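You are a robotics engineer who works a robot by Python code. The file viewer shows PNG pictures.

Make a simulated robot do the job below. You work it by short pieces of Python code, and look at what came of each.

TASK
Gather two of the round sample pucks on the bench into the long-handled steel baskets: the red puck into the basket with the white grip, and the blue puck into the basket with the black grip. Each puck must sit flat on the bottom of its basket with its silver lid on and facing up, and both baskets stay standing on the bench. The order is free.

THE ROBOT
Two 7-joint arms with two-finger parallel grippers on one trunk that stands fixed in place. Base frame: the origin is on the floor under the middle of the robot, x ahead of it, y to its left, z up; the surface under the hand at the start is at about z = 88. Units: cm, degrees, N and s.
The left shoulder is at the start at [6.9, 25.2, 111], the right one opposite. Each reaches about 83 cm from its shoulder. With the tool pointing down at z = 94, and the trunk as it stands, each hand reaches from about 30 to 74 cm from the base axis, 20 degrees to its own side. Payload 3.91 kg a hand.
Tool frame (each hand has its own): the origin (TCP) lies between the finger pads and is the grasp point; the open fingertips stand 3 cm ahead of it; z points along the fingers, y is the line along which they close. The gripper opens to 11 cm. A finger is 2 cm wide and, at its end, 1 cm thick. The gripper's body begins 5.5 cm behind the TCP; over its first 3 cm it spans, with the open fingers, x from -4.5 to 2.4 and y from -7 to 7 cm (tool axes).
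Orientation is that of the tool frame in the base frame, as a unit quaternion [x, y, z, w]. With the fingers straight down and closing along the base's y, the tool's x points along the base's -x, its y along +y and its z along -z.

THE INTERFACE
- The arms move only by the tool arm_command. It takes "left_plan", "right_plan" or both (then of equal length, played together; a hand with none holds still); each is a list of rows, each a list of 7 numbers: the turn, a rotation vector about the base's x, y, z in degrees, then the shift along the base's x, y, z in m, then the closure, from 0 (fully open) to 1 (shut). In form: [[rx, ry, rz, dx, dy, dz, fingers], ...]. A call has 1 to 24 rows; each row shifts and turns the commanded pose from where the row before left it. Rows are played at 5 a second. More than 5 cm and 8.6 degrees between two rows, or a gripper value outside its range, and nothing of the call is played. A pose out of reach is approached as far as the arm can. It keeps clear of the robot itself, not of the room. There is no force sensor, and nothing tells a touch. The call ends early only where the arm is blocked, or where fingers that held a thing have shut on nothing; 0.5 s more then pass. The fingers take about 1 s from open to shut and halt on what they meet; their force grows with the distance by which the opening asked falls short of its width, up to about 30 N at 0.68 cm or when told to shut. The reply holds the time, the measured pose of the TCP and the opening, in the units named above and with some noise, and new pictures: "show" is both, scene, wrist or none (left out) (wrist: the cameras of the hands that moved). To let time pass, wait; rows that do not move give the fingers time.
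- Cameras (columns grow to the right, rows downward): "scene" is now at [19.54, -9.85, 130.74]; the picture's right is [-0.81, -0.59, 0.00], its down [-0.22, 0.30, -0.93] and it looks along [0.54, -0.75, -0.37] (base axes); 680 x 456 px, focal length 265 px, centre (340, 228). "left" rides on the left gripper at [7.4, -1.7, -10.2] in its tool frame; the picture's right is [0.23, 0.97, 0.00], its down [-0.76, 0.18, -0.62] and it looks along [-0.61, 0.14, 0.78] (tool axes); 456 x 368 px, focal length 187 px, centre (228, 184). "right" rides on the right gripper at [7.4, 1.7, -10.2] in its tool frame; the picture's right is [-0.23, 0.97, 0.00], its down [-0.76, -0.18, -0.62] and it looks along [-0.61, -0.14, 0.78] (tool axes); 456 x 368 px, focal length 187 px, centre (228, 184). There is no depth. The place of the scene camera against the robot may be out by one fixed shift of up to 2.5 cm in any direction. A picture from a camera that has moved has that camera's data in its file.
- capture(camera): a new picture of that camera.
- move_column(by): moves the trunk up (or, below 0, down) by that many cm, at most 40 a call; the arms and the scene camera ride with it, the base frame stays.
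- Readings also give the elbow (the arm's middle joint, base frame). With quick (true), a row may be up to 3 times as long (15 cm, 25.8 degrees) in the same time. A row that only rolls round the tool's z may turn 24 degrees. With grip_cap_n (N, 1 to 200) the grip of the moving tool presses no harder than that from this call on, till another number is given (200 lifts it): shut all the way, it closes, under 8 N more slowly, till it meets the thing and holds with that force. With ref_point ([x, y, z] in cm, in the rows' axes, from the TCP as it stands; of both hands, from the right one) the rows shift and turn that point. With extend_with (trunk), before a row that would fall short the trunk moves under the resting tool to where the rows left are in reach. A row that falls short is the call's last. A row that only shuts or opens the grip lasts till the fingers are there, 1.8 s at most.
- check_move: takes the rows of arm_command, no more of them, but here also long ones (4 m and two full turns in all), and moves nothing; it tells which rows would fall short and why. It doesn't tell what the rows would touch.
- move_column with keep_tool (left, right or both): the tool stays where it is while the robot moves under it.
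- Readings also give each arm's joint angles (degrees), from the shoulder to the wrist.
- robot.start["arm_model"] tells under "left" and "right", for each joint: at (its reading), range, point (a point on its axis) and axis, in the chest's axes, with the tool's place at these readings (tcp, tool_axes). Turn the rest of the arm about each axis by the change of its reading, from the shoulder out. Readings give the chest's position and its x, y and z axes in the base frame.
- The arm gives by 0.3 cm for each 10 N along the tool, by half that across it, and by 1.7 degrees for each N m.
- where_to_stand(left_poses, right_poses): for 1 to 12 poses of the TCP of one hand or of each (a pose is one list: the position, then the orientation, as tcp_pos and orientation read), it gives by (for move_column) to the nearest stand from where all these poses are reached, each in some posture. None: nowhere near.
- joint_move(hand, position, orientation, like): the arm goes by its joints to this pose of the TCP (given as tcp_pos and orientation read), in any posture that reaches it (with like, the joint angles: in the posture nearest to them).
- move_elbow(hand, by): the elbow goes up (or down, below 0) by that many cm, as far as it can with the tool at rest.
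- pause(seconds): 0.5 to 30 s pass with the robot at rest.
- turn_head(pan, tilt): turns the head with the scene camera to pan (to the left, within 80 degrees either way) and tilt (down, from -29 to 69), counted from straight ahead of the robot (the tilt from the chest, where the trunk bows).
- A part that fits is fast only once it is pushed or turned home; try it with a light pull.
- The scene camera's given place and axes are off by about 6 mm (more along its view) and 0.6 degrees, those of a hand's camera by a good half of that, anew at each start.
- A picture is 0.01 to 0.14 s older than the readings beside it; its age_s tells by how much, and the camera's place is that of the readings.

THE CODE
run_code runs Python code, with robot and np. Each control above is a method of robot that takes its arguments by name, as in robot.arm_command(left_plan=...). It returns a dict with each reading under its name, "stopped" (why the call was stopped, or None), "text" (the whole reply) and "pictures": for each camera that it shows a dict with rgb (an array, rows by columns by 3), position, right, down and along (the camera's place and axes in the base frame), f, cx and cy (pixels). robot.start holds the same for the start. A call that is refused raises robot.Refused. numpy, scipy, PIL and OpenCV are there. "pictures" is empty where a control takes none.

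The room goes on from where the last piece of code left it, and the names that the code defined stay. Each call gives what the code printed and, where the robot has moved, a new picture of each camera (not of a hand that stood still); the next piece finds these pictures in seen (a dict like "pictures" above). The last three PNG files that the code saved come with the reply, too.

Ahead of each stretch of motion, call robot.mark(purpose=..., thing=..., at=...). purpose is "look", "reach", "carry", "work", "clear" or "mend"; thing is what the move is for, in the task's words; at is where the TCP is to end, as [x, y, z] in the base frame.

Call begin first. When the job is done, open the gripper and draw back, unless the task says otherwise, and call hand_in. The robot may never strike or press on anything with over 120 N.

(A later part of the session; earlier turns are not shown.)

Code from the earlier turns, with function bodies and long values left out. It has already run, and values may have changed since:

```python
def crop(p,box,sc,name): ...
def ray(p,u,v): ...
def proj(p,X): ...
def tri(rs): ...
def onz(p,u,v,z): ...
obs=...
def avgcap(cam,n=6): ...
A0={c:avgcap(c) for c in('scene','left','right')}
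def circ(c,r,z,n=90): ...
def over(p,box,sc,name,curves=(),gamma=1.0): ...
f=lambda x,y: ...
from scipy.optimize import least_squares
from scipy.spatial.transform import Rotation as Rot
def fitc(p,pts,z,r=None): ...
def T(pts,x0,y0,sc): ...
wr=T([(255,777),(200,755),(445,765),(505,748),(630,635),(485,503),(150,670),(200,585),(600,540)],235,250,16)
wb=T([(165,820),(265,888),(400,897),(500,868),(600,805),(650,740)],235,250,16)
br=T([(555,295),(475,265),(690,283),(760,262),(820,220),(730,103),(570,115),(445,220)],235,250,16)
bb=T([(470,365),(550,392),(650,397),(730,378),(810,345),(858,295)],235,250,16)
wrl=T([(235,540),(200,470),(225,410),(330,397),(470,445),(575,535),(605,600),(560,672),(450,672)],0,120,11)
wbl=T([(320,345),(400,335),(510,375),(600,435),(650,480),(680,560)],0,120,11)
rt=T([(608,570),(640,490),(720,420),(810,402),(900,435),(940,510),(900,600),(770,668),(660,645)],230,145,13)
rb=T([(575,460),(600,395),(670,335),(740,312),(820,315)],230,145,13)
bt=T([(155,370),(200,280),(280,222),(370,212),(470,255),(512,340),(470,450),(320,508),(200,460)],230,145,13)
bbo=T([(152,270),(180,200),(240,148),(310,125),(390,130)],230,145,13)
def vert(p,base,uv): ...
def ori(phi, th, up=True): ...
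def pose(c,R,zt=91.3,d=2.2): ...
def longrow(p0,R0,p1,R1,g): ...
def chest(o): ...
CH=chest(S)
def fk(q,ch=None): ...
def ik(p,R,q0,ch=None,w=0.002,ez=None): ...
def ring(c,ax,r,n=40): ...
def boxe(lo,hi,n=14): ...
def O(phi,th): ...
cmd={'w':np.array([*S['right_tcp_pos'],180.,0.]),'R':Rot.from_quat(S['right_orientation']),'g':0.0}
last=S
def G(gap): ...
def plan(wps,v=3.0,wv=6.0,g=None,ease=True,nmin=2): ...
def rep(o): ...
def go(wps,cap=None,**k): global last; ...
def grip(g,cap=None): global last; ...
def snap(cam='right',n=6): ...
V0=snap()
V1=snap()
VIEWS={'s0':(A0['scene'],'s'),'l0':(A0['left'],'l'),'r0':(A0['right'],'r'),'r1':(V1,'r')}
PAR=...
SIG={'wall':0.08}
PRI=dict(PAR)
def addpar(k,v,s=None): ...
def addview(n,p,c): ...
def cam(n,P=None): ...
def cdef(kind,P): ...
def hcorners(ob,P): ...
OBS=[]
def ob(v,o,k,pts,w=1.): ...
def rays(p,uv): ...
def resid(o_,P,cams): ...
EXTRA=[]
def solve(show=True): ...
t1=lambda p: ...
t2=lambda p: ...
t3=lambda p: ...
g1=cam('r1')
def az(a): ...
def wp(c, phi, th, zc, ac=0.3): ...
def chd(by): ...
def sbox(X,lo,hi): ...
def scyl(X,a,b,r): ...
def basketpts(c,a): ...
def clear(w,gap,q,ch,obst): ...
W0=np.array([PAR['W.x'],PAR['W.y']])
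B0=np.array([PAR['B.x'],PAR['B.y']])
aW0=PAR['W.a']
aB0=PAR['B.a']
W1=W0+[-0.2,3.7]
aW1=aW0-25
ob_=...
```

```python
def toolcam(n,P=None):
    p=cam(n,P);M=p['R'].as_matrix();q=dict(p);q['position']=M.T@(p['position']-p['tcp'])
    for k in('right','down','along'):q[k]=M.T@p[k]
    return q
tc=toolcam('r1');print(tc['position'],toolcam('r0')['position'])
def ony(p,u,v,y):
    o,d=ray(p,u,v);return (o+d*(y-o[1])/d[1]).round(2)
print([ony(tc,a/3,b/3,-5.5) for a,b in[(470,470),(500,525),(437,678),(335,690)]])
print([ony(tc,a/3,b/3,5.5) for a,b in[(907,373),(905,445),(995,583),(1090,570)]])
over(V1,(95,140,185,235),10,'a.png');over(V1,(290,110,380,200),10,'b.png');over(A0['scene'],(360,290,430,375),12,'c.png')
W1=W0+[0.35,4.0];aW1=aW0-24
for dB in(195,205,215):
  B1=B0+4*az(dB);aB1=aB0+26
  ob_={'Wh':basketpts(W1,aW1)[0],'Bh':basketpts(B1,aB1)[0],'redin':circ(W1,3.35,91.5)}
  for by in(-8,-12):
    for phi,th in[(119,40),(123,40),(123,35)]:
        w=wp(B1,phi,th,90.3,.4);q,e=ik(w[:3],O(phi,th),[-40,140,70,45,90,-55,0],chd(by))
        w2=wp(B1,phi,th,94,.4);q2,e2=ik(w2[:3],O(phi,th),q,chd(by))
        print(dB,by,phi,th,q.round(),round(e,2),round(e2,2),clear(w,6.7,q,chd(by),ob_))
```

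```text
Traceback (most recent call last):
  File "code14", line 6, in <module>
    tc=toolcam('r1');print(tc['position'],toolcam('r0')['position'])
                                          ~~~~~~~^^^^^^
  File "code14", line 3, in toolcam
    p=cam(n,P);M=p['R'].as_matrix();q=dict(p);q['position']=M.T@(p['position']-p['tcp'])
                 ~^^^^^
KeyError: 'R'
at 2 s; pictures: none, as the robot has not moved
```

```python
A0['right']['R']=V0['R'];A0['right']['tcp']=V0['tcp']
tc=toolcam('r1');print(tc['position'],toolcam('r0')['position'])
for p in(V0,V1):print(p['R'].inv().apply(p['position']-p['tcp']),p['R'].inv().apply(p['along']))
def ony(p,u,v,y):
    o,d=ray(p,u,v);return (o+d*(y-o[1])/d[1]).round(2)
print([ony(tc,a/3,b/3,-5.5) for a,b in[(470,470),(500,525),(437,678),(335,690)]])
print([ony(tc,a/3,b/3,5.5) for a,b in[(907,373),(905,445),(995,583),(1090,570)]])
over(V1,(95,140,185,235),10,'a.png');over(V1,(290,110,380,200),10,'b.png');over(A0['scene'],(360,290,430,375),12,'c.png')
W1=W0+[0.35,4.0];aW1=aW0-24
for dB in(195,205,215):
  B1=B0+4*az(dB);aB1=aB0+26
  ob_={'Wh':basketpts(W1,aW1)[0],'Bh':basketpts(B1,aB1)[0],'redin':circ(W1,3.35,91.5)}
  for by in(-8,-12):
    for phi,th in[(119,40),(123,40),(123,35)]:
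        w=wp(B1,phi,th,90.3,.4);q,e=ik(w[:3],O(phi,th),[-40,140,70,45,90,-55,0],chd(by))
        w2=wp(B1,phi,th,94,.4);q2,e2=ik(w2[:3],O(phi,th),q,chd(by))
        print(dB,by,phi,th,q.round(),round(e,2),round(e2,2),clear(w,6.7,q,chd(by),ob_))
```

```text
[  7.1822061    1.55078471 -10.17658533] [  7.21552518   1.67439718 -10.13044965]
[  7.4660581    1.79480251 -10.10354692] [-0.60639432 -0.13995348  0.78271264]
[  7.43455176   1.66672321 -10.14142366] [-0.60798452 -0.14036324  0.78132314]
[array([ 1.34, -5.5 ,  2.48]), array([-0.46, -5.5 ,  2.49]), array([-0.58, -5.5 , -2.75]), array([ 1.42, -5.5 , -4.56])]
[array([1.27, 5.5 , 2.66]), array([-0.69,  5.5 ,  2.77]), array([-0.72,  5.5 , -2.53]), array([ 1.53,  5.5 , -4.75])]
195 -8 119 40 [-49. 146.  65.  35.  75. -69.  67.] 0.0 0.07 {'Wh': ('wrist', 2.2), 'Bh': ('fing', 0.5), 'redin': ('cam', 2.8)}
195 -8 123 40 [-46. 144.  60.  40.  78. -66.  66.] 0.0 0.0 {'Wh': ('wrist', 2.9), 'Bh': ('fing', 0.2), 'redin': ('cam', 2.9)}
195 -8 123 35 [-54. 146.  86.  29.  65. -73.  55.] 0.07 0.41 {'Wh': ('wrist', 4.5), 'Bh': ('fing', 0.2), 'redin': ('cam', 4.2)}
195 -12 119 40 [-43. 145.  60.  38.  78. -72.  66.] 0.0 0.03 {'Wh': ('wrist', 2.2), 'Bh': ('fing', 0.5), 'redin': ('cam', 2.8)}
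195 -12 123 40 [-42. 143.  60.  42.  78. -70.  64.] 0.0 0.0 {'Wh': ('wrist', 2.8), 'Bh': ('fing', 0.2), 'redin': ('cam', 2.9)}
195 -12 123 35 [-46. 146.  69.  31.  79. -73.  55.] 0.0 0.41 {'Wh': ('wrist', 4.5), 'Bh': ('fing', 0.2), 'redin': ('cam', 4.2)}
205 -8 119 40 [-54. 146.  81.  32.  62. -72.  63.] 0.02 0.3 {'Wh': ('wrist', 2.8), 'Bh': ('fing', 0.5), 'redin': ('cam', 2.8)}
205 -8 123 40 [-47. 145.  60.  37.  79. -66.  64.] 0.0 0.0 {'Wh': ('wrist', 3.4), 'Bh': ('fing', 0.2), 'redin': ('cam', 3.0)}
205 -8 123 35 [-55. 146.  89.  28.  63. -73.  54.] 0.33 0.67 {'Wh': ('wrist', 5.1), 'Bh': ('fing', 0.2), 'redin': ('cam', 4.3)}
205 -12 119 40 [-45. 146.  63.  34.  77. -72.  64.] 0.0 0.24 {'Wh': ('wrist', 2.8), 'Bh': ('fing', 0.5), 'redin': ('cam', 2.8)}
205 -12 123 40 [-43. 144.  61.  39.  79. -69.  62.] 0.0 0.0 {'Wh': ('wrist', 3.4), 'Bh': ('fing', 0.2), 'redin': ('cam', 3.0)}
205 -12 123 35 [-51. 146.  87.  28.  64. -77.  52.] 0.14 0.66 {'Wh': ('wrist', 5.1), 'Bh': ('fing', 0.2), 'redin': ('cam', 4.3)}
215 -8 119 40 [-56. 146.  89.  30.  56. -73.  61.] 0.32 0.62 {'Wh': ('wrist', 3.4), 'Bh': ('fing', 0.5), 'redin': ('cam', 2.9)}
215 -8 123 40 [-49. 146.  63.  32.  78. -65.  61.] 0.0 0.09 {'Wh': ('wrist', 4.0), 'Bh': ('fing', 0.2), 'redin': ('cam', 3.1)}
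215 -8 123 35 [-55. 146.  89.  27.  62. -72.  53.] 0.67 1.02 {'Wh': ('wrist', 5.6), 'Bh': ('fing', 0.2), 'redin': ('cam', 4.4)}
215 -12 119 40 [-51. 146.  86.  30.  59. -76.  59.] 0.08 0.56 {'Wh': ('wrist', 3.4), 'Bh': ('fing', 0.5), 'redin': ('cam', 2.9)}
215 -12 123 40 [-44. 145.  61.  35.  80. -68.  60.] 0.0 0.04 {'Wh': ('wrist', 4.0), 'Bh': ('fing', 0.2), 'redin': ('cam', 3.1)}
215 -12 123 35 [-51. 146.  89.  27.  63. -76.  51.] 0.48 1.0 {'Wh': ('wrist', 5.6), 'Bh': ('fing', 0.2), 'redin': ('cam', 4.4)}
at 2 s; pictures: a.png, b.png, c.png
```

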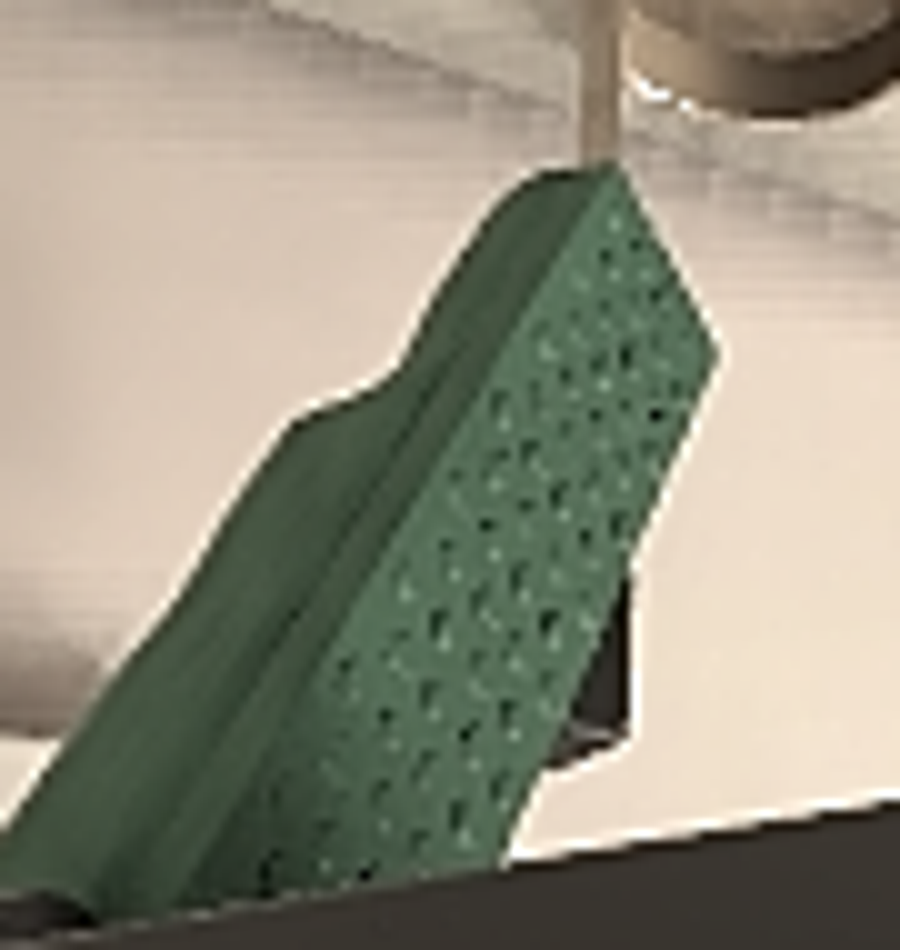

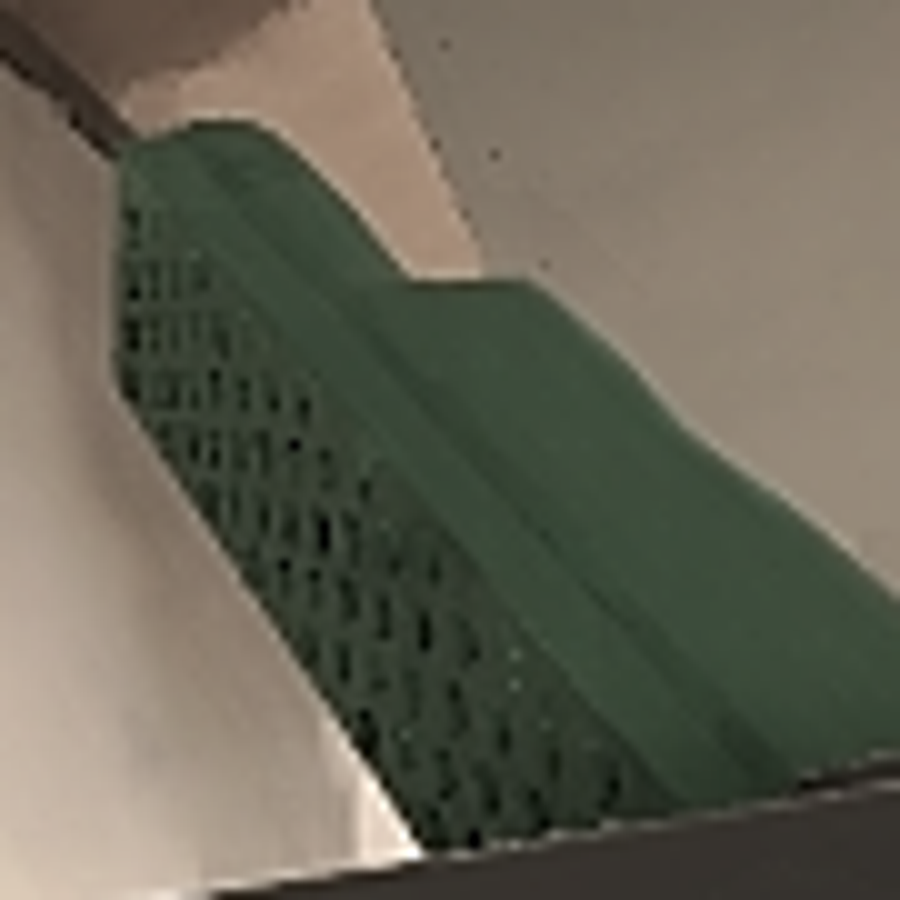

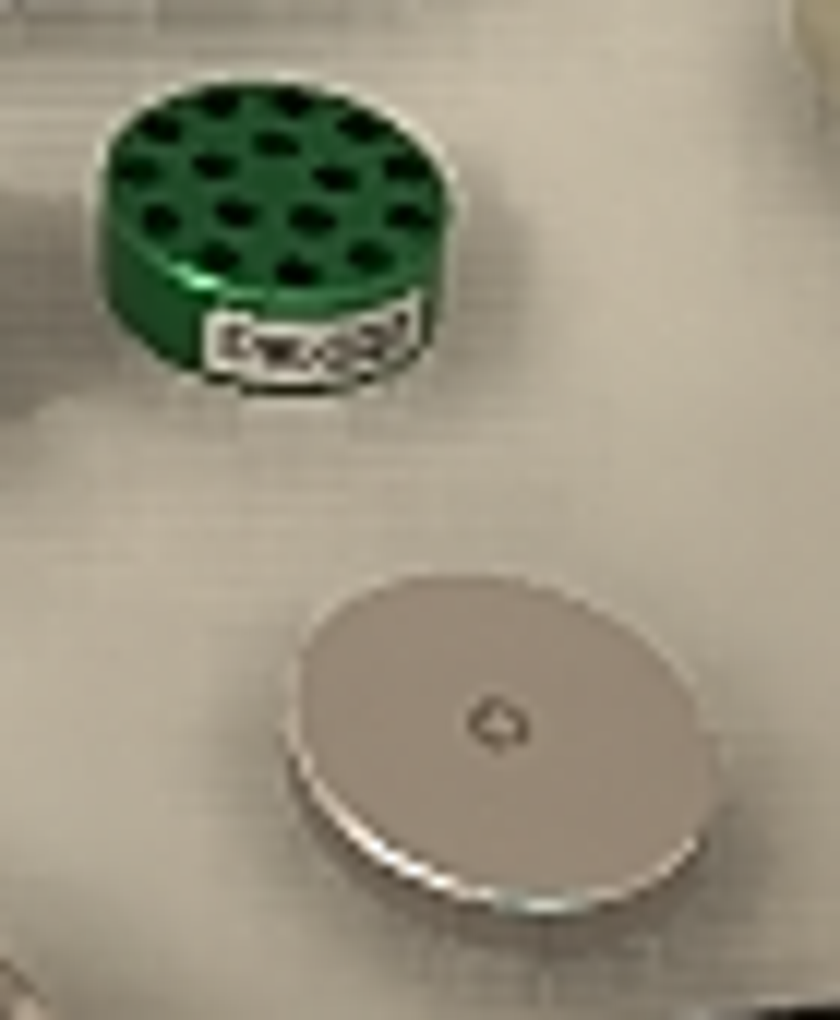

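```python
MN=Rot.from_matrix([p['R'].inv().as_matrix()@np.stack([p['right'],p['down'],p['along']],1) for p in(V0,V1)]).mean().as_matrix();print(MN.T)
a_=np.array([-0.608,-0.140,0.7815]);a_/=np.linalg.norm(a_);r_=np.array([-0.2245,0.9745,0]);r_-=a_*(a_@r_);r_/=np.linalg.norm(r_)
VIEWS['tool']=({'position':np.array([7.42,1.71,-10.17]),'right':r_,'down':np.cross(a_,r_),'along':a_,'f':186.9,'cx':228.,'cy':184.},'r')
addpar('hx',0.97,0.1);addpar('ztip',2.95,0.12);addpar('fx',0,0.05)
def ftips(P,cams):
    h=P['hx'];z=P['ztip'];x=P['fx']
    return ((proj(cams['tool'],[[x+h,-5.5,z],[x-h,-5.5,z],[x+h,5.5,z],[x-h,5.5,z]])-np.array([(156.6,155.8),(167.1,175.2),(302,125.2),(301.3,148.7)]))/0.5).ravel()
EXTRA.append(ftips);solve()
W0=np.array([PAR['W.x'],PAR['W.y']]);B0=np.array([PAR['B.x'],PAR['B.y']]);aW0=PAR['W.a'];aB0=PAR['B.a']
print('grip top',tri([ray(cam('r1'),190+615/10,78+1108/10),ray(cam('s0'),*f(160,282))]),W0+3.79*az(aW0),B0+3.79*az(aB0))
def gwp(c,a,phi,th,back=1.0,z=106.4):
    return np.array([*(np.array([*(c+PAR['Rm']*az(a)),z])-back*O(phi,th).as_matrix()[:,2]),phi,th])
robot.mark(purpose='reach',thing='white grip of the basket',at=gwp(W0,aW0,aW0+90,42)[:3].round(1).tolist())
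go([gwp(W0,aW0,aW0+90,42,5.5)],g=G(6))
V2=snap();addview('r2',V2,'r')
def model(P=None,which=('red','blue','W','B')):
    P=P or PAR;out=[]
    for o in which:
        c=[P[o+'.x'],P[o+'.y']];z=P['zt']+P.get(o+'.z',0)
        for k in(('rim','base') if o[0] in 'WB' else('top','bot')):
            r,h=cdef(k,P);out.append(circ(c,r,z+h,60))
        if o[0] in 'WB':out.append(basketpts(c,P[o+'.a'])[0]+[0,0,z-88])
    return out
over(cam('r2'),(0,0,456,260),3,'a.png',model())
```

```text
[[-0.22686283  0.97392538 -0.00161533]
 [-0.76144242 -0.17840141 -0.62320012]
 [-0.60723859 -0.14015096  0.78206074]]
zt=87.86(0.30) Rp=3.35(0.04) Rl=3.32(0.03) H=3.30(0.07) Hb=2.20(0.09) Rm=3.80(0.03) wall=0.24(0.04) Hr=2.20(0.04) Hf=0.20(0.06) hw=0.58(0.03) red.x=63.08(0.20) red.y=-34.66(0.10) blue.x=56.85(0.16) blue.y=-42.61(0.06) W.x=70.97(0.26) W.y=-43.79(0.08) B.x=78.90(0.34) B.y=-55.97(0.15) W.a=123.49(0.62) B.a=217.93(1.53) s0_=-0.79(0.29) s1_=0.36(0.34) s2_=0.36(0.40) s3_=0.16(0.22) s4_=-0.30(0.23) s5_=-0.15(0.24) l0_=0.23(0.27) l1_=0.00(0.21) l2_=0.12(0.22) l3_=0.30(0.20) l4_=0.03(0.23) l5_=-0.06(0.23) r0_=-0.01(0.05) r1_=0.28(0.10) r2_=0.49(0.10) r3_=0.09(0.21) r4_=-0.02(0.15) r5_=0.01(0.12) hx=0.95(0.02) ztip=2.84(0.11) fx=0.02(0.05)
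rms 0.68 bad [(('r0', 'W', 'base'), 1.1)]
grip top (array([ 68.6 , -40.52, 108.17]), [0.1, 0.1]) [ 68.87646274 -40.62855407] [ 75.91206759 -58.2971444 ]
stop None tcp [65.73, -42.63, 110.46] err [-0.07  0.02 -0.03] rot err [ 0.17  0.23 -0.05] gap 5.99 q [-20.8, 125.5, 48.0, 70.3, 134.7, -53.7, -32.9] elbow [24.5, -50.76, 123.25] chest [5.1, -0.02, 111.86]
at 4 s; pictures: scene, right, a.png
```

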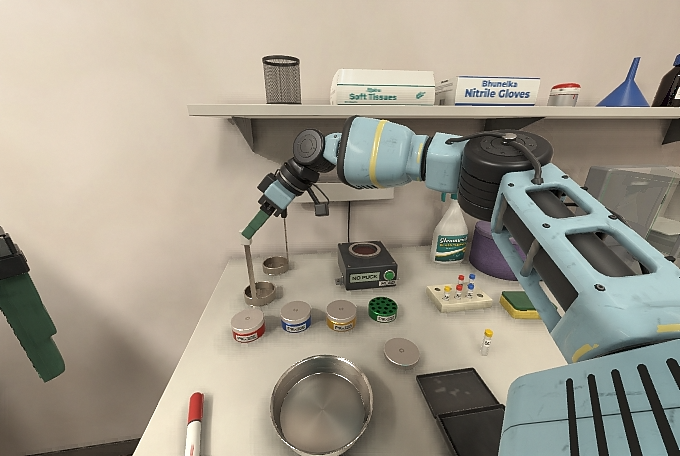

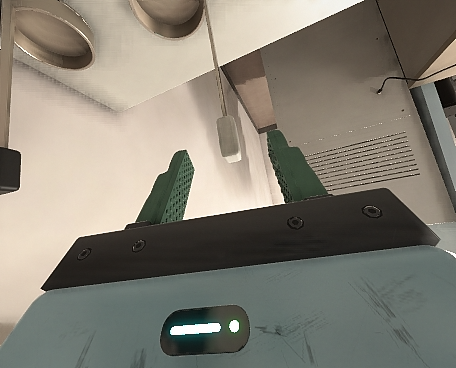

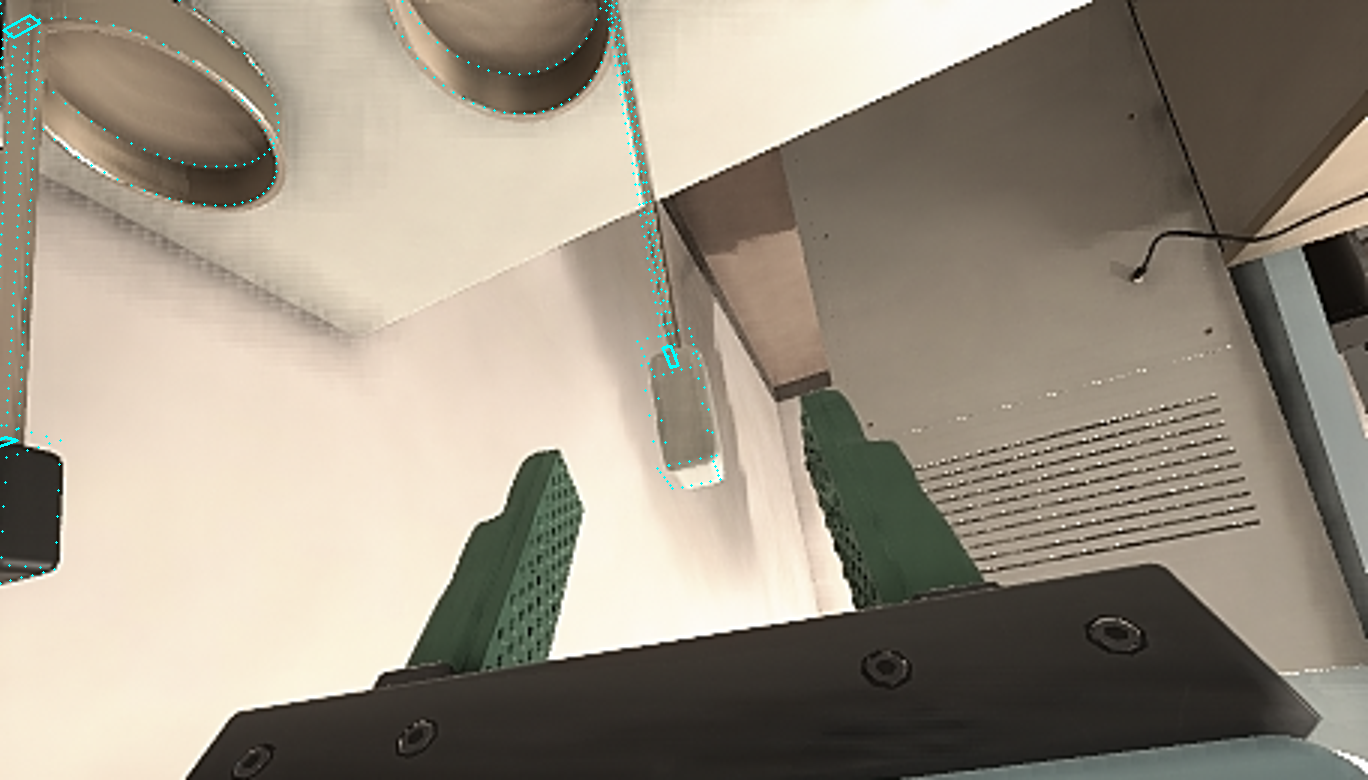

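```python
over(V2,(0,0,110,80),10,'a.png');over(V2,(120,0,230,50),10,'b.png');over(V2,(170,95,290,185),10,'c.png')
```

```text
at 4 s; pictures: a.png, b.png, c.png
```

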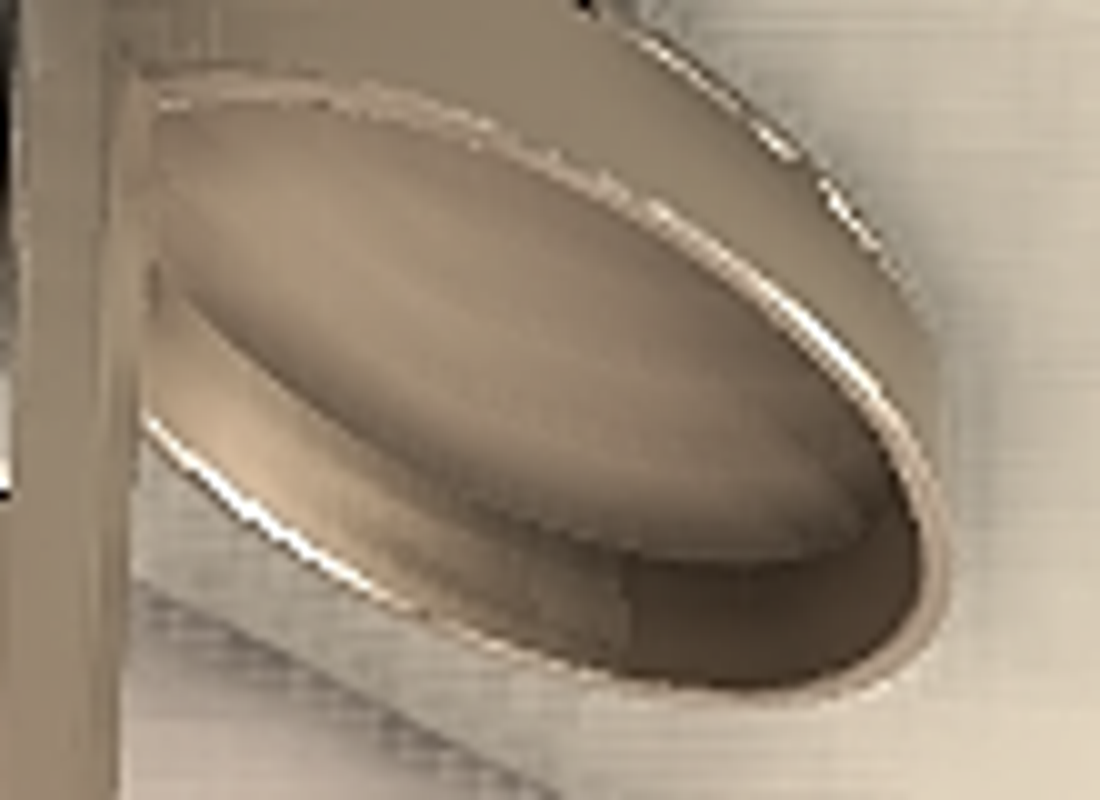

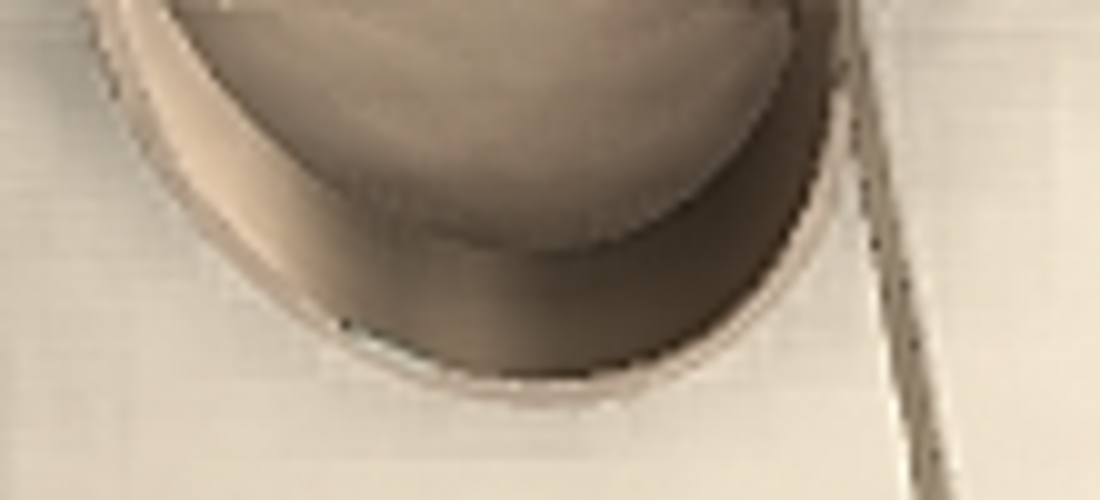

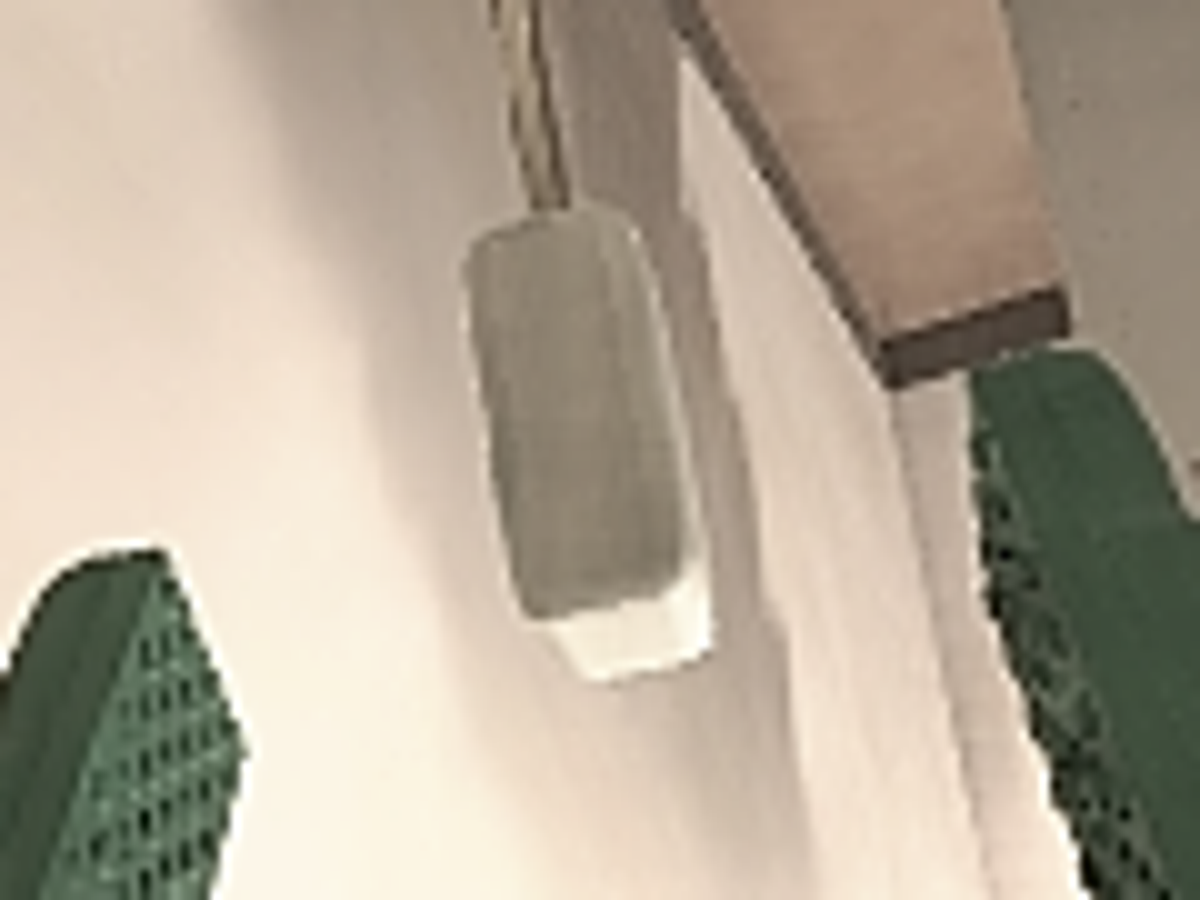

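```python
t1=lambda p:T(p,0,0,10);t2=lambda p:T(p,120,0,10);t3=lambda p:T(p,170,95,10)
ob('r2','B','rim',t1([(250,86),(400,106),(560,168),(700,245),(820,345),(905,452),(936,560),(890,665),(760,700),(600,682),(450,630),(300,545),(180,452)]))
ob('r2','B','rimin',t1([(860,415),(912,510),(910,605),(840,672),(740,688)]))
ob('r2','B','base',t1([(660,40),(780,133),(870,232),(925,315)]))
ob('r2','B','floor',t1([(230,345),(350,440),(500,520),(650,558),(780,562),(850,540)]))
ob('r2','B','hR',t1([(14,200),(8,480)]));ob('r2','B','hL',t1([(138,480),(120,760)]))
ob('r2','W','rim',t2([(115,40),(160,155),(240,255),(350,335),(450,382),(550,393),(680,364),(770,282),(825,190)]))
ob('r2','W','rimin',t2([(540,379),(660,357),(750,282),(810,180)]))
ob('r2','W','floor',t2([(190,40),(260,135),(480,243),(570,250),(680,208),(760,120),(790,40)]))
ob('r2','W','hR',t2([(875,270),(915,490)])+t3([(495,20),(528,195)]));ob('r2','W','hL',t2([(908,270),(955,490)])+t3([(538,20),(570,195)]))
def ftips2(P,cams):
    h=P['hx'];z=P['ztip'];x=P['fx']
    return ((proj(cams['tool'],[[x+h,-3,z],[x-h,-3,z],[x+h,3,z]])-np.array(t3([(165,542),(248,745),(970,368)])))/0.6).ravel()
EXTRA.append(ftips2);solve()
W0=np.array([PAR['W.x'],PAR['W.y']]);B0=np.array([PAR['B.x'],PAR['B.y']]);aW0=PAR['W.a'];aB0=PAR['B.a']
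print('grip top',tri([ray(cam('r1'),190+615/10,78+1108/10),ray(cam('s0'),*f(160,282)),ray(cam('r2'),*t3([(628,635)])[0])]),W0+PAR['Rm']*az(aW0))
tgt=gwp(W0,aW0,aW0+90,42,1.0,106.6);print(tgt)
assert np.linalg.norm(W0+PAR['Rm']*az(aW0)-[68.8,-40.55])<0.5
go([tgt],v=1.8,g=G(3.2))
grip(1.0,cap=20)
V3=snap();over(V3,(130,0,330,240),4,'a.png')
```

```text
zt=88.19(0.19) Rp=3.34(0.04) Rl=3.30(0.02) H=3.27(0.06) Hb=2.17(0.08) Rm=3.76(0.02) wall=0.31(0.02) Hr=2.19(0.03) Hf=0.25(0.03) hw=0.56(0.02) red.x=62.93(0.11) red.y=-34.59(0.08) blue.x=56.73(0.10) blue.y=-42.52(0.05) W.x=70.77(0.14) W.y=-43.67(0.07) B.x=78.63(0.18) B.y=-55.69(0.09) W.a=122.99(0.58) B.a=219.64(0.92) s0_=-0.77(0.26) s1_=0.12(0.32) s2_=0.50(0.32) s3_=0.06(0.20) s4_=-0.37(0.20) s5_=-0.25(0.23) l0_=0.18(0.22) l1_=0.07(0.21) l2_=0.04(0.21) l3_=0.38(0.20) l4_=-0.00(0.21) l5_=-0.11(0.22) r0_=-0.07(0.04) r1_=0.36(0.10) r2_=0.41(0.09) r3_=0.14(0.14) r4_=0.17(0.14) r5_=0.20(0.09) hx=0.96(0.02) ztip=2.73(0.12) fx=0.03(0.05)
rms 0.78 bad [(('r0', 'W', 'base'), 1.1)]
grip top (array([ 68.61, -40.51, 108.31]), [0.13, 0.09, 0.05]) [ 68.71859694 -40.51967092]
[ 68.15736274 -40.88402232 107.34314483 212.99150121  42.        ]
stop None tcp [68.04, -40.72, 107.33] err [-0.12  0.16 -0.01] rot err [0.22 0.13 0.09] gap 3.21 q [-26.5, 128.8, 48.9, 68.1, 135.9, -49.3, -33.3] elbow [26.72, -50.01, 121.98] chest [5.11, -0.01, 111.86]
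stop None tcp [68.03, -40.72, 107.37] err [-0.13  0.16  0.03] rot err [0.14 0.1  0.3 ] gap 1.59 q [-26.5, 128.8, 48.9, 68.2, 135.8, -49.2, -33.3] elbow [26.72, -50.01, 121.98] chest [5.1, -0.01, 111.86]
at 6 s; pictures: scene, right, a.png
```

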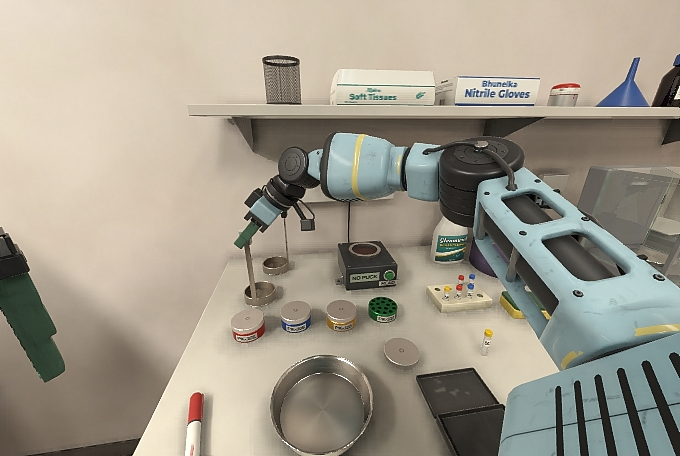

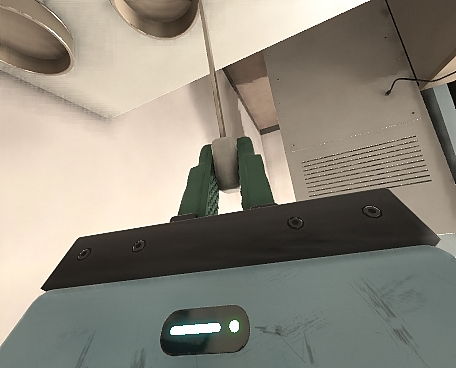

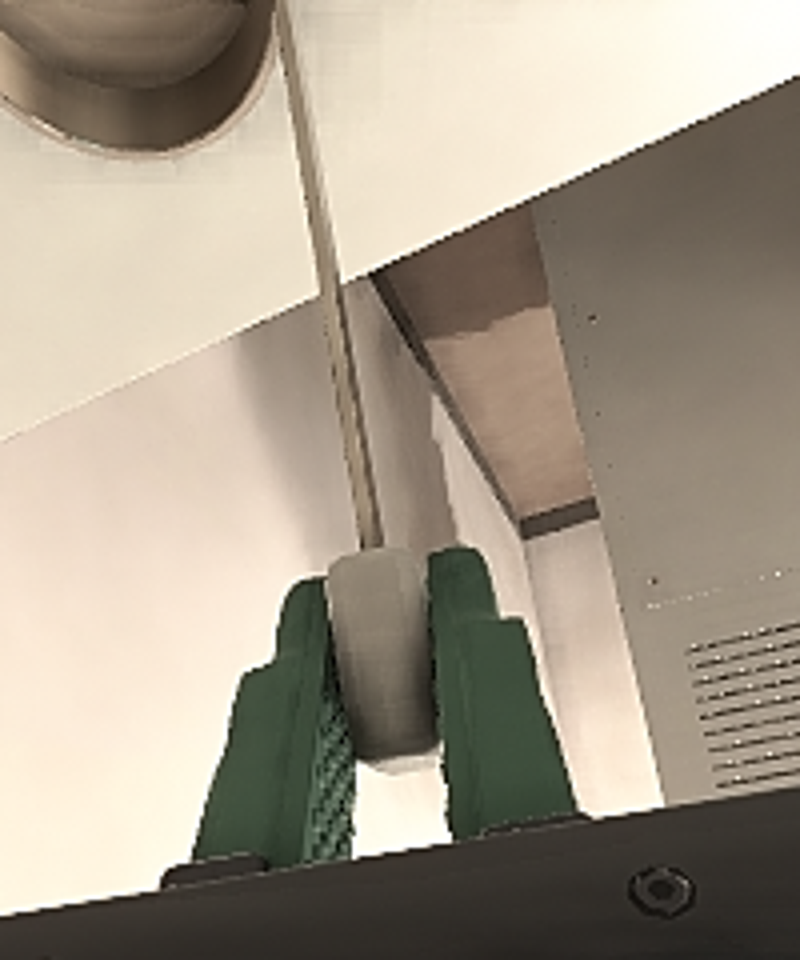

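```python
dW=np.array([0.3,3.7]);daW=-23
W1=W0+dW;aW1=aW0+daW
ws=[gwp(W0+dW*t,aW0+daW*t,aW0+daW*t+90,42,1.0,106.6+h) for t,h in[(0.06,0.2),(0.5,0.25),(0.94,0.2),(1,0.0)]]
robot.mark(purpose='work',thing='basket with the white grip (slide and turn its handle out of the way)',at=ws[-1][:3].round(1).tolist())
go(ws,v=0.6,wv=3.5)
V4=snap();S4=snap('scene');addview('r4',V4,'r');VIEWS['s4']=(S4,'s')
for k,v in zip('xya',[*W1,aW1]):addpar('W1.'+k,float(v),0.5 if k!='a' else 2)
over(cam('r4'),(0,0,456,260),3,'a.png',model(which=('W1','B','red')));over(cam('s4'),(215,195,325,350),7,'b.png',model(which=('W1','B','red')))
```

```text
stop None tcp [69.69, -36.25, 107.34] err [-0.07  0.14 -0.  ] rot err [-0.01 -0.   -0.04] gap 1.59 q [-17.5, 139.5, 34.1, 79.3, 117.2, -34.3, 13.7] elbow [27.69, -45.63, 126.98] chest [5.11, 0.01, 111.85]
at 8 s; pictures: scene, right, a.png, b.png
```

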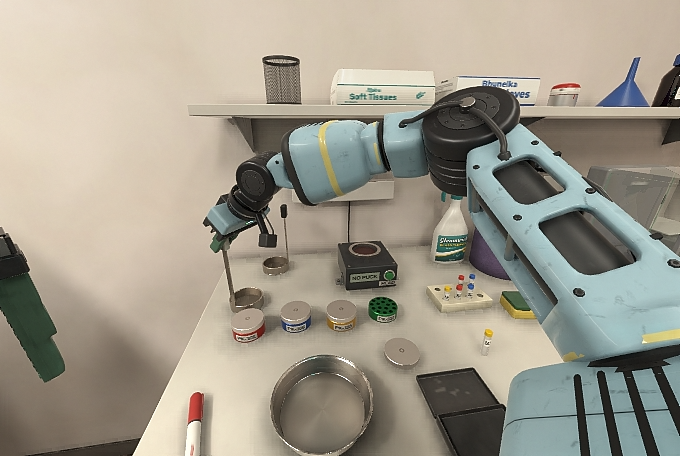

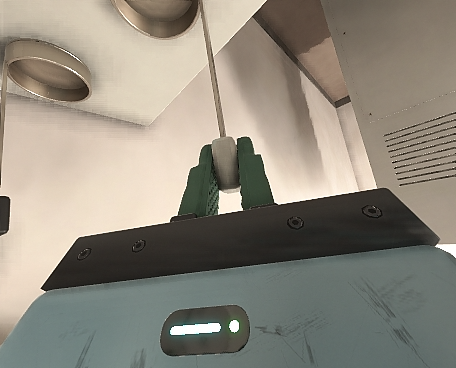

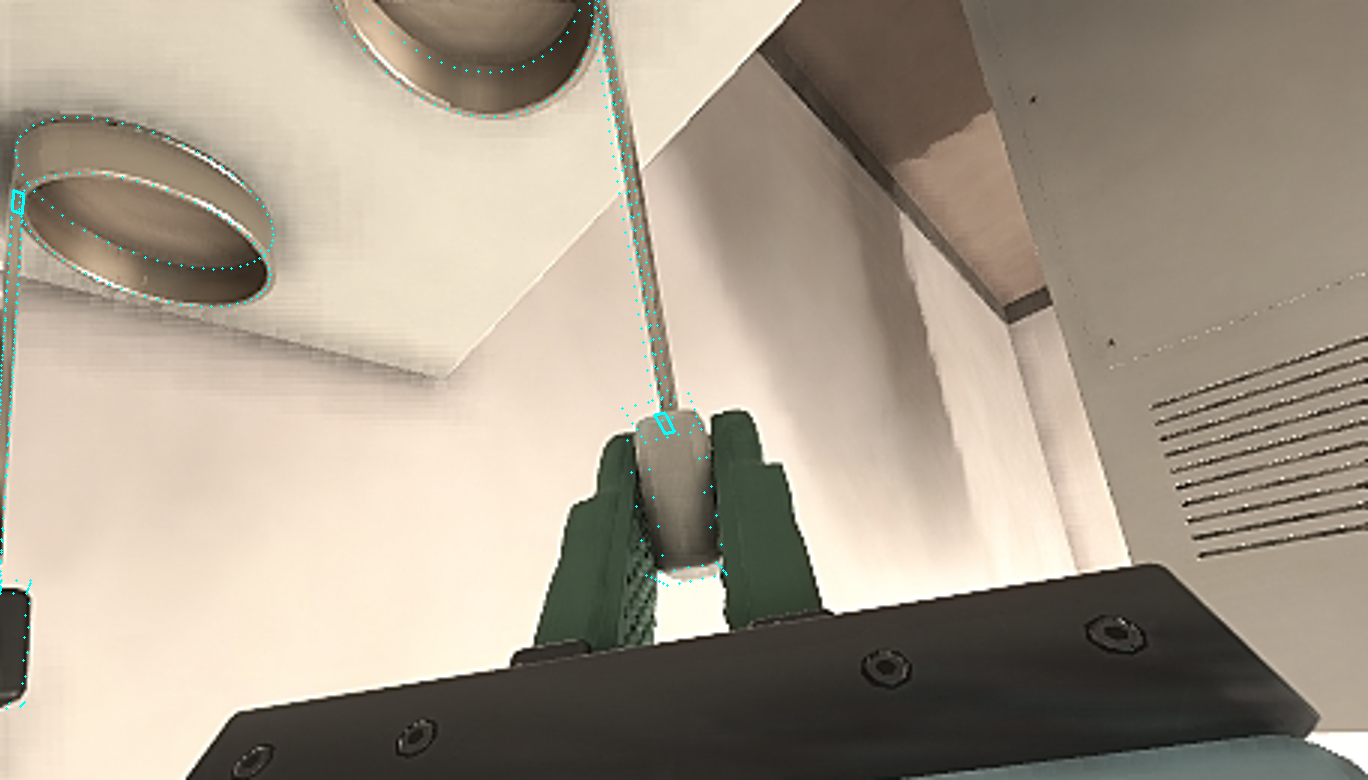

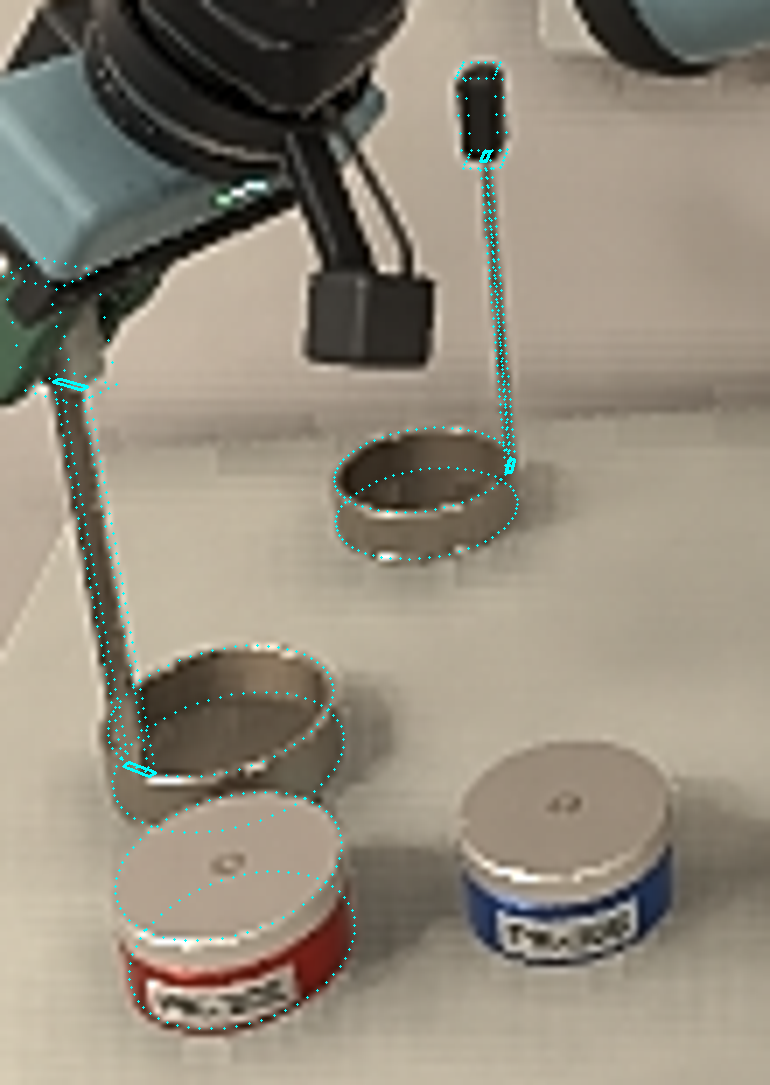

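```python
def sim(wps,obst,gap=None,ch=None,every=1,chk=True,**k):
    rows,ws=plan(wps,**k);q=np.array(last['right_joint angles']);ch=ch or chest(last)
    print(len(rows),'rows; max step',np.abs(np.linalg.norm(np.array(rows)[:,3:6],axis=1)).max().round(3),np.linalg.norm(np.array(rows)[:,:3],axis=1).max().round(1),robot.check_move(right_plan=rows)['text'] if chk else '')
    for i,(w,r) in enumerate(zip(ws,rows)):
        if i%every and i<len(ws)-1:continue
        q,e=ik(w[:3],O(*w[3:]),q,ch);print(w.round(1),q.round().astype(int),round(e,2),clear(w,gap or 11*(1-r[6]),q,ch,obst))
OB={'Wh':basketpts(W1,aW1)[0],'Bh':basketpts(B0,aB0)[0]}
wps=[gwp(W1,aW1,aW1+90,42,6,106.6),[68,-45,111,160,52],gwp(B0,aB0,aB0-90,62,5.5,106.6)]
sim(wps,OB,gap=5)
B1=B0+4*az(202);aB1=aB0+26
for c,a in((B0,aB0),(B1,aB1)):
    w=gwp(c,a,a-90,62,1.2,106.6);q,e=ik(w[:3],O(*w[3:]),[-40,145,50,50,60,-40,80]);print(w.round(1),q.round(),e,clear(w,5,q,CH,OB))
    rows,_=plan(wps+[w]);print(robot.check_move(right_plan=rows)['text'])
```

```text
14 rows; max step 0.023 8.4 every row is in reach
[ 68.3 -36.5 109.  190.   42. ] [-14 138  33  82 117 -36  15] 0.0 {'Wh': ('fing', 1.6), 'Bh': ('body', 16.6)}
[ 66.8 -36.8 110.7 190.   42. ] [-10 137  32  85 116 -38  15] 0.0 {'Wh': ('fing', 1.7), 'Bh': ('fing', 17.7)}
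[ 66.5 -37.3 111.1 189.6  42.1] [ -9 136  32  85 116 -38  15] 0.0 {'Wh': ('fing', 1.7), 'Bh': ('fing', 17.4)}
[ 66.6 -38.2 111.1 186.5  43.2] [ -8 137  30  86 114 -36  20] 0.0 {'Wh': ('fing', 1.0), 'Bh': ('fing', 16.5)}
[ 66.9 -39.8 111.  180.7  45.1] [ -6 138  25  87 110 -33  29] 0.0 {'Wh': ('fing', 0.7), 'Bh': ('fing', 14.8)}
[ 67.2 -41.6 111.  173.1  47.6] [ -4 142  19  88 103 -29  43] 0.0 {'Wh': ('fing', 1.2), 'Bh': ('fing', 12.9)}
[ 67.7 -43.6 111.  165.2  50.3] [ -4 146  13  87  95 -27  59] 0.0 {'Wh': ('fing', 2.9), 'Bh': ('fing', 11.0)}
[ 68.1 -45.4 111.  158.5  52.5] [ -5 146  14  86  86 -31  71] 0.0 {'Wh': ('fing', 4.4), 'Bh': ('fing', 9.3)}
[ 68.7 -47.2 110.8 152.5  54.5] [ -8 146  15  84  80 -35  79] 0.0 {'Wh': ('body', 4.8), 'Bh': ('fing', 7.8)}
[ 69.5 -48.9 110.5 146.9  56.3] [-11 146  17  81  76 -39  84] 0.0 {'Wh': ('body', 4.4), 'Bh': ('fing', 6.2)}
[ 70.4 -50.5 110.2 141.6  58.1] [-15 146  19  77  73 -43  88] 0.0 {'Wh': ('body', 4.9), 'Bh': ('fing', 4.7)}
[ 71.2 -52.  109.8 136.9  59.6] [-19 146  22  72  71 -47  90] 0.0 {'Wh': ('body', 5.4), 'Bh': ('fing', 3.3)}
[ 72.  -53.3 109.5 132.8  60.9] [-23 146  26  67  69 -50  90] 0.0 {'Wh': ('cam', 4.9), 'Bh': ('fing', 2.3)}
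[ 72.6 -54.4 109.2 129.6  62. ] [-27 146  30  62  68 -53  90] 0.0 {'Wh': ('cam', 4.5), 'Bh': ('fing', 1.9)}
[ 75.1 -57.3 107.2 129.6  62. ] [-39. 144.  47.  48.  61. -53.  80.] 0.0001599567963731527 {'Wh': ('wrist', 5.8), 'Bh': ('fing', 1.7)}
every row is in reach
[ 72.4 -60.2 107.2 155.6  62. ] [-32. 126.  47.  63.  67. -31.  55.] 0.0010739774294625478 {'Wh': ('body', 13.0), 'Bh': ('fing', -0.5)}
every row is in reach
at 8 s; pictures: scene
```

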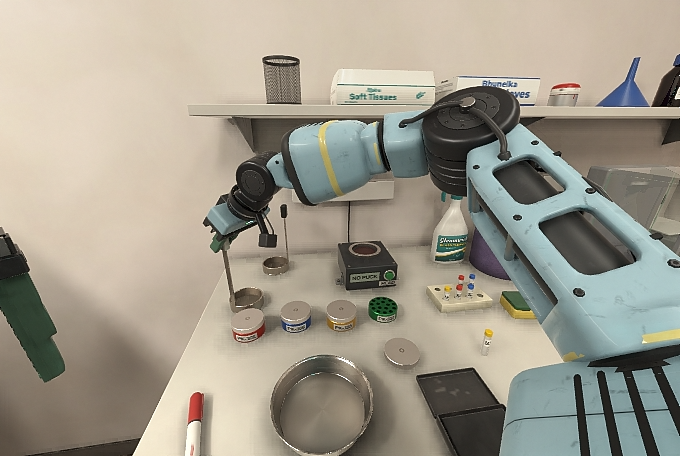

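```python
wps=[gwp(W1,aW1,aW1+90,42,8,106.6),[67,-45,112.5,160,52],gwp(B0,aB0,aB0-90,62,5.5,106.6)]
robot.mark(purpose='clear',thing='white grip of the basket',at=wps[0][:3].round(1).tolist())
grip(G(5))
robot.mark(purpose='reach',thing='black grip of the basket',at=gwp(B0,aB0,aB0-90,62,1.2,106.6)[:3].round(1).tolist())
go(wps,wv=5.8)
V5=snap();S5=snap('scene');addview('r5',V5,'r');VIEWS['s5']=(S5,'s')
over(V5,(170,60,300,190),8,'a.png');over(V4,(0,30,100,110),11,'b.png');over(cam('s5'),(215,145,385,350),5,'c.png',model(which=('W1','B')))
```

```text
stop None tcp [69.69, -36.24, 107.36] err [-0.07  0.15  0.02] rot err [-0.12 -0.01 -0.08] gap 4.99 q [-17.4, 139.5, 34.1, 79.4, 117.2, -34.3, 13.8] elbow [27.81, -45.59, 127.4] chest [5.1, -0.01, 111.85]
stop None tcp [72.73, -54.05, 109.05] err [ 0.09  0.3  -0.13] rot err [0.14 0.14 0.15] gap 4.99 q [-31.7, 140.5, 44.4, 62.8, 58.3, -59.6, 86.4] elbow [31.61, -44.38, 122.22] chest [5.11, -0.02, 111.82]
at 12 s; pictures: scene, right, a.png, b.png, c.png
```

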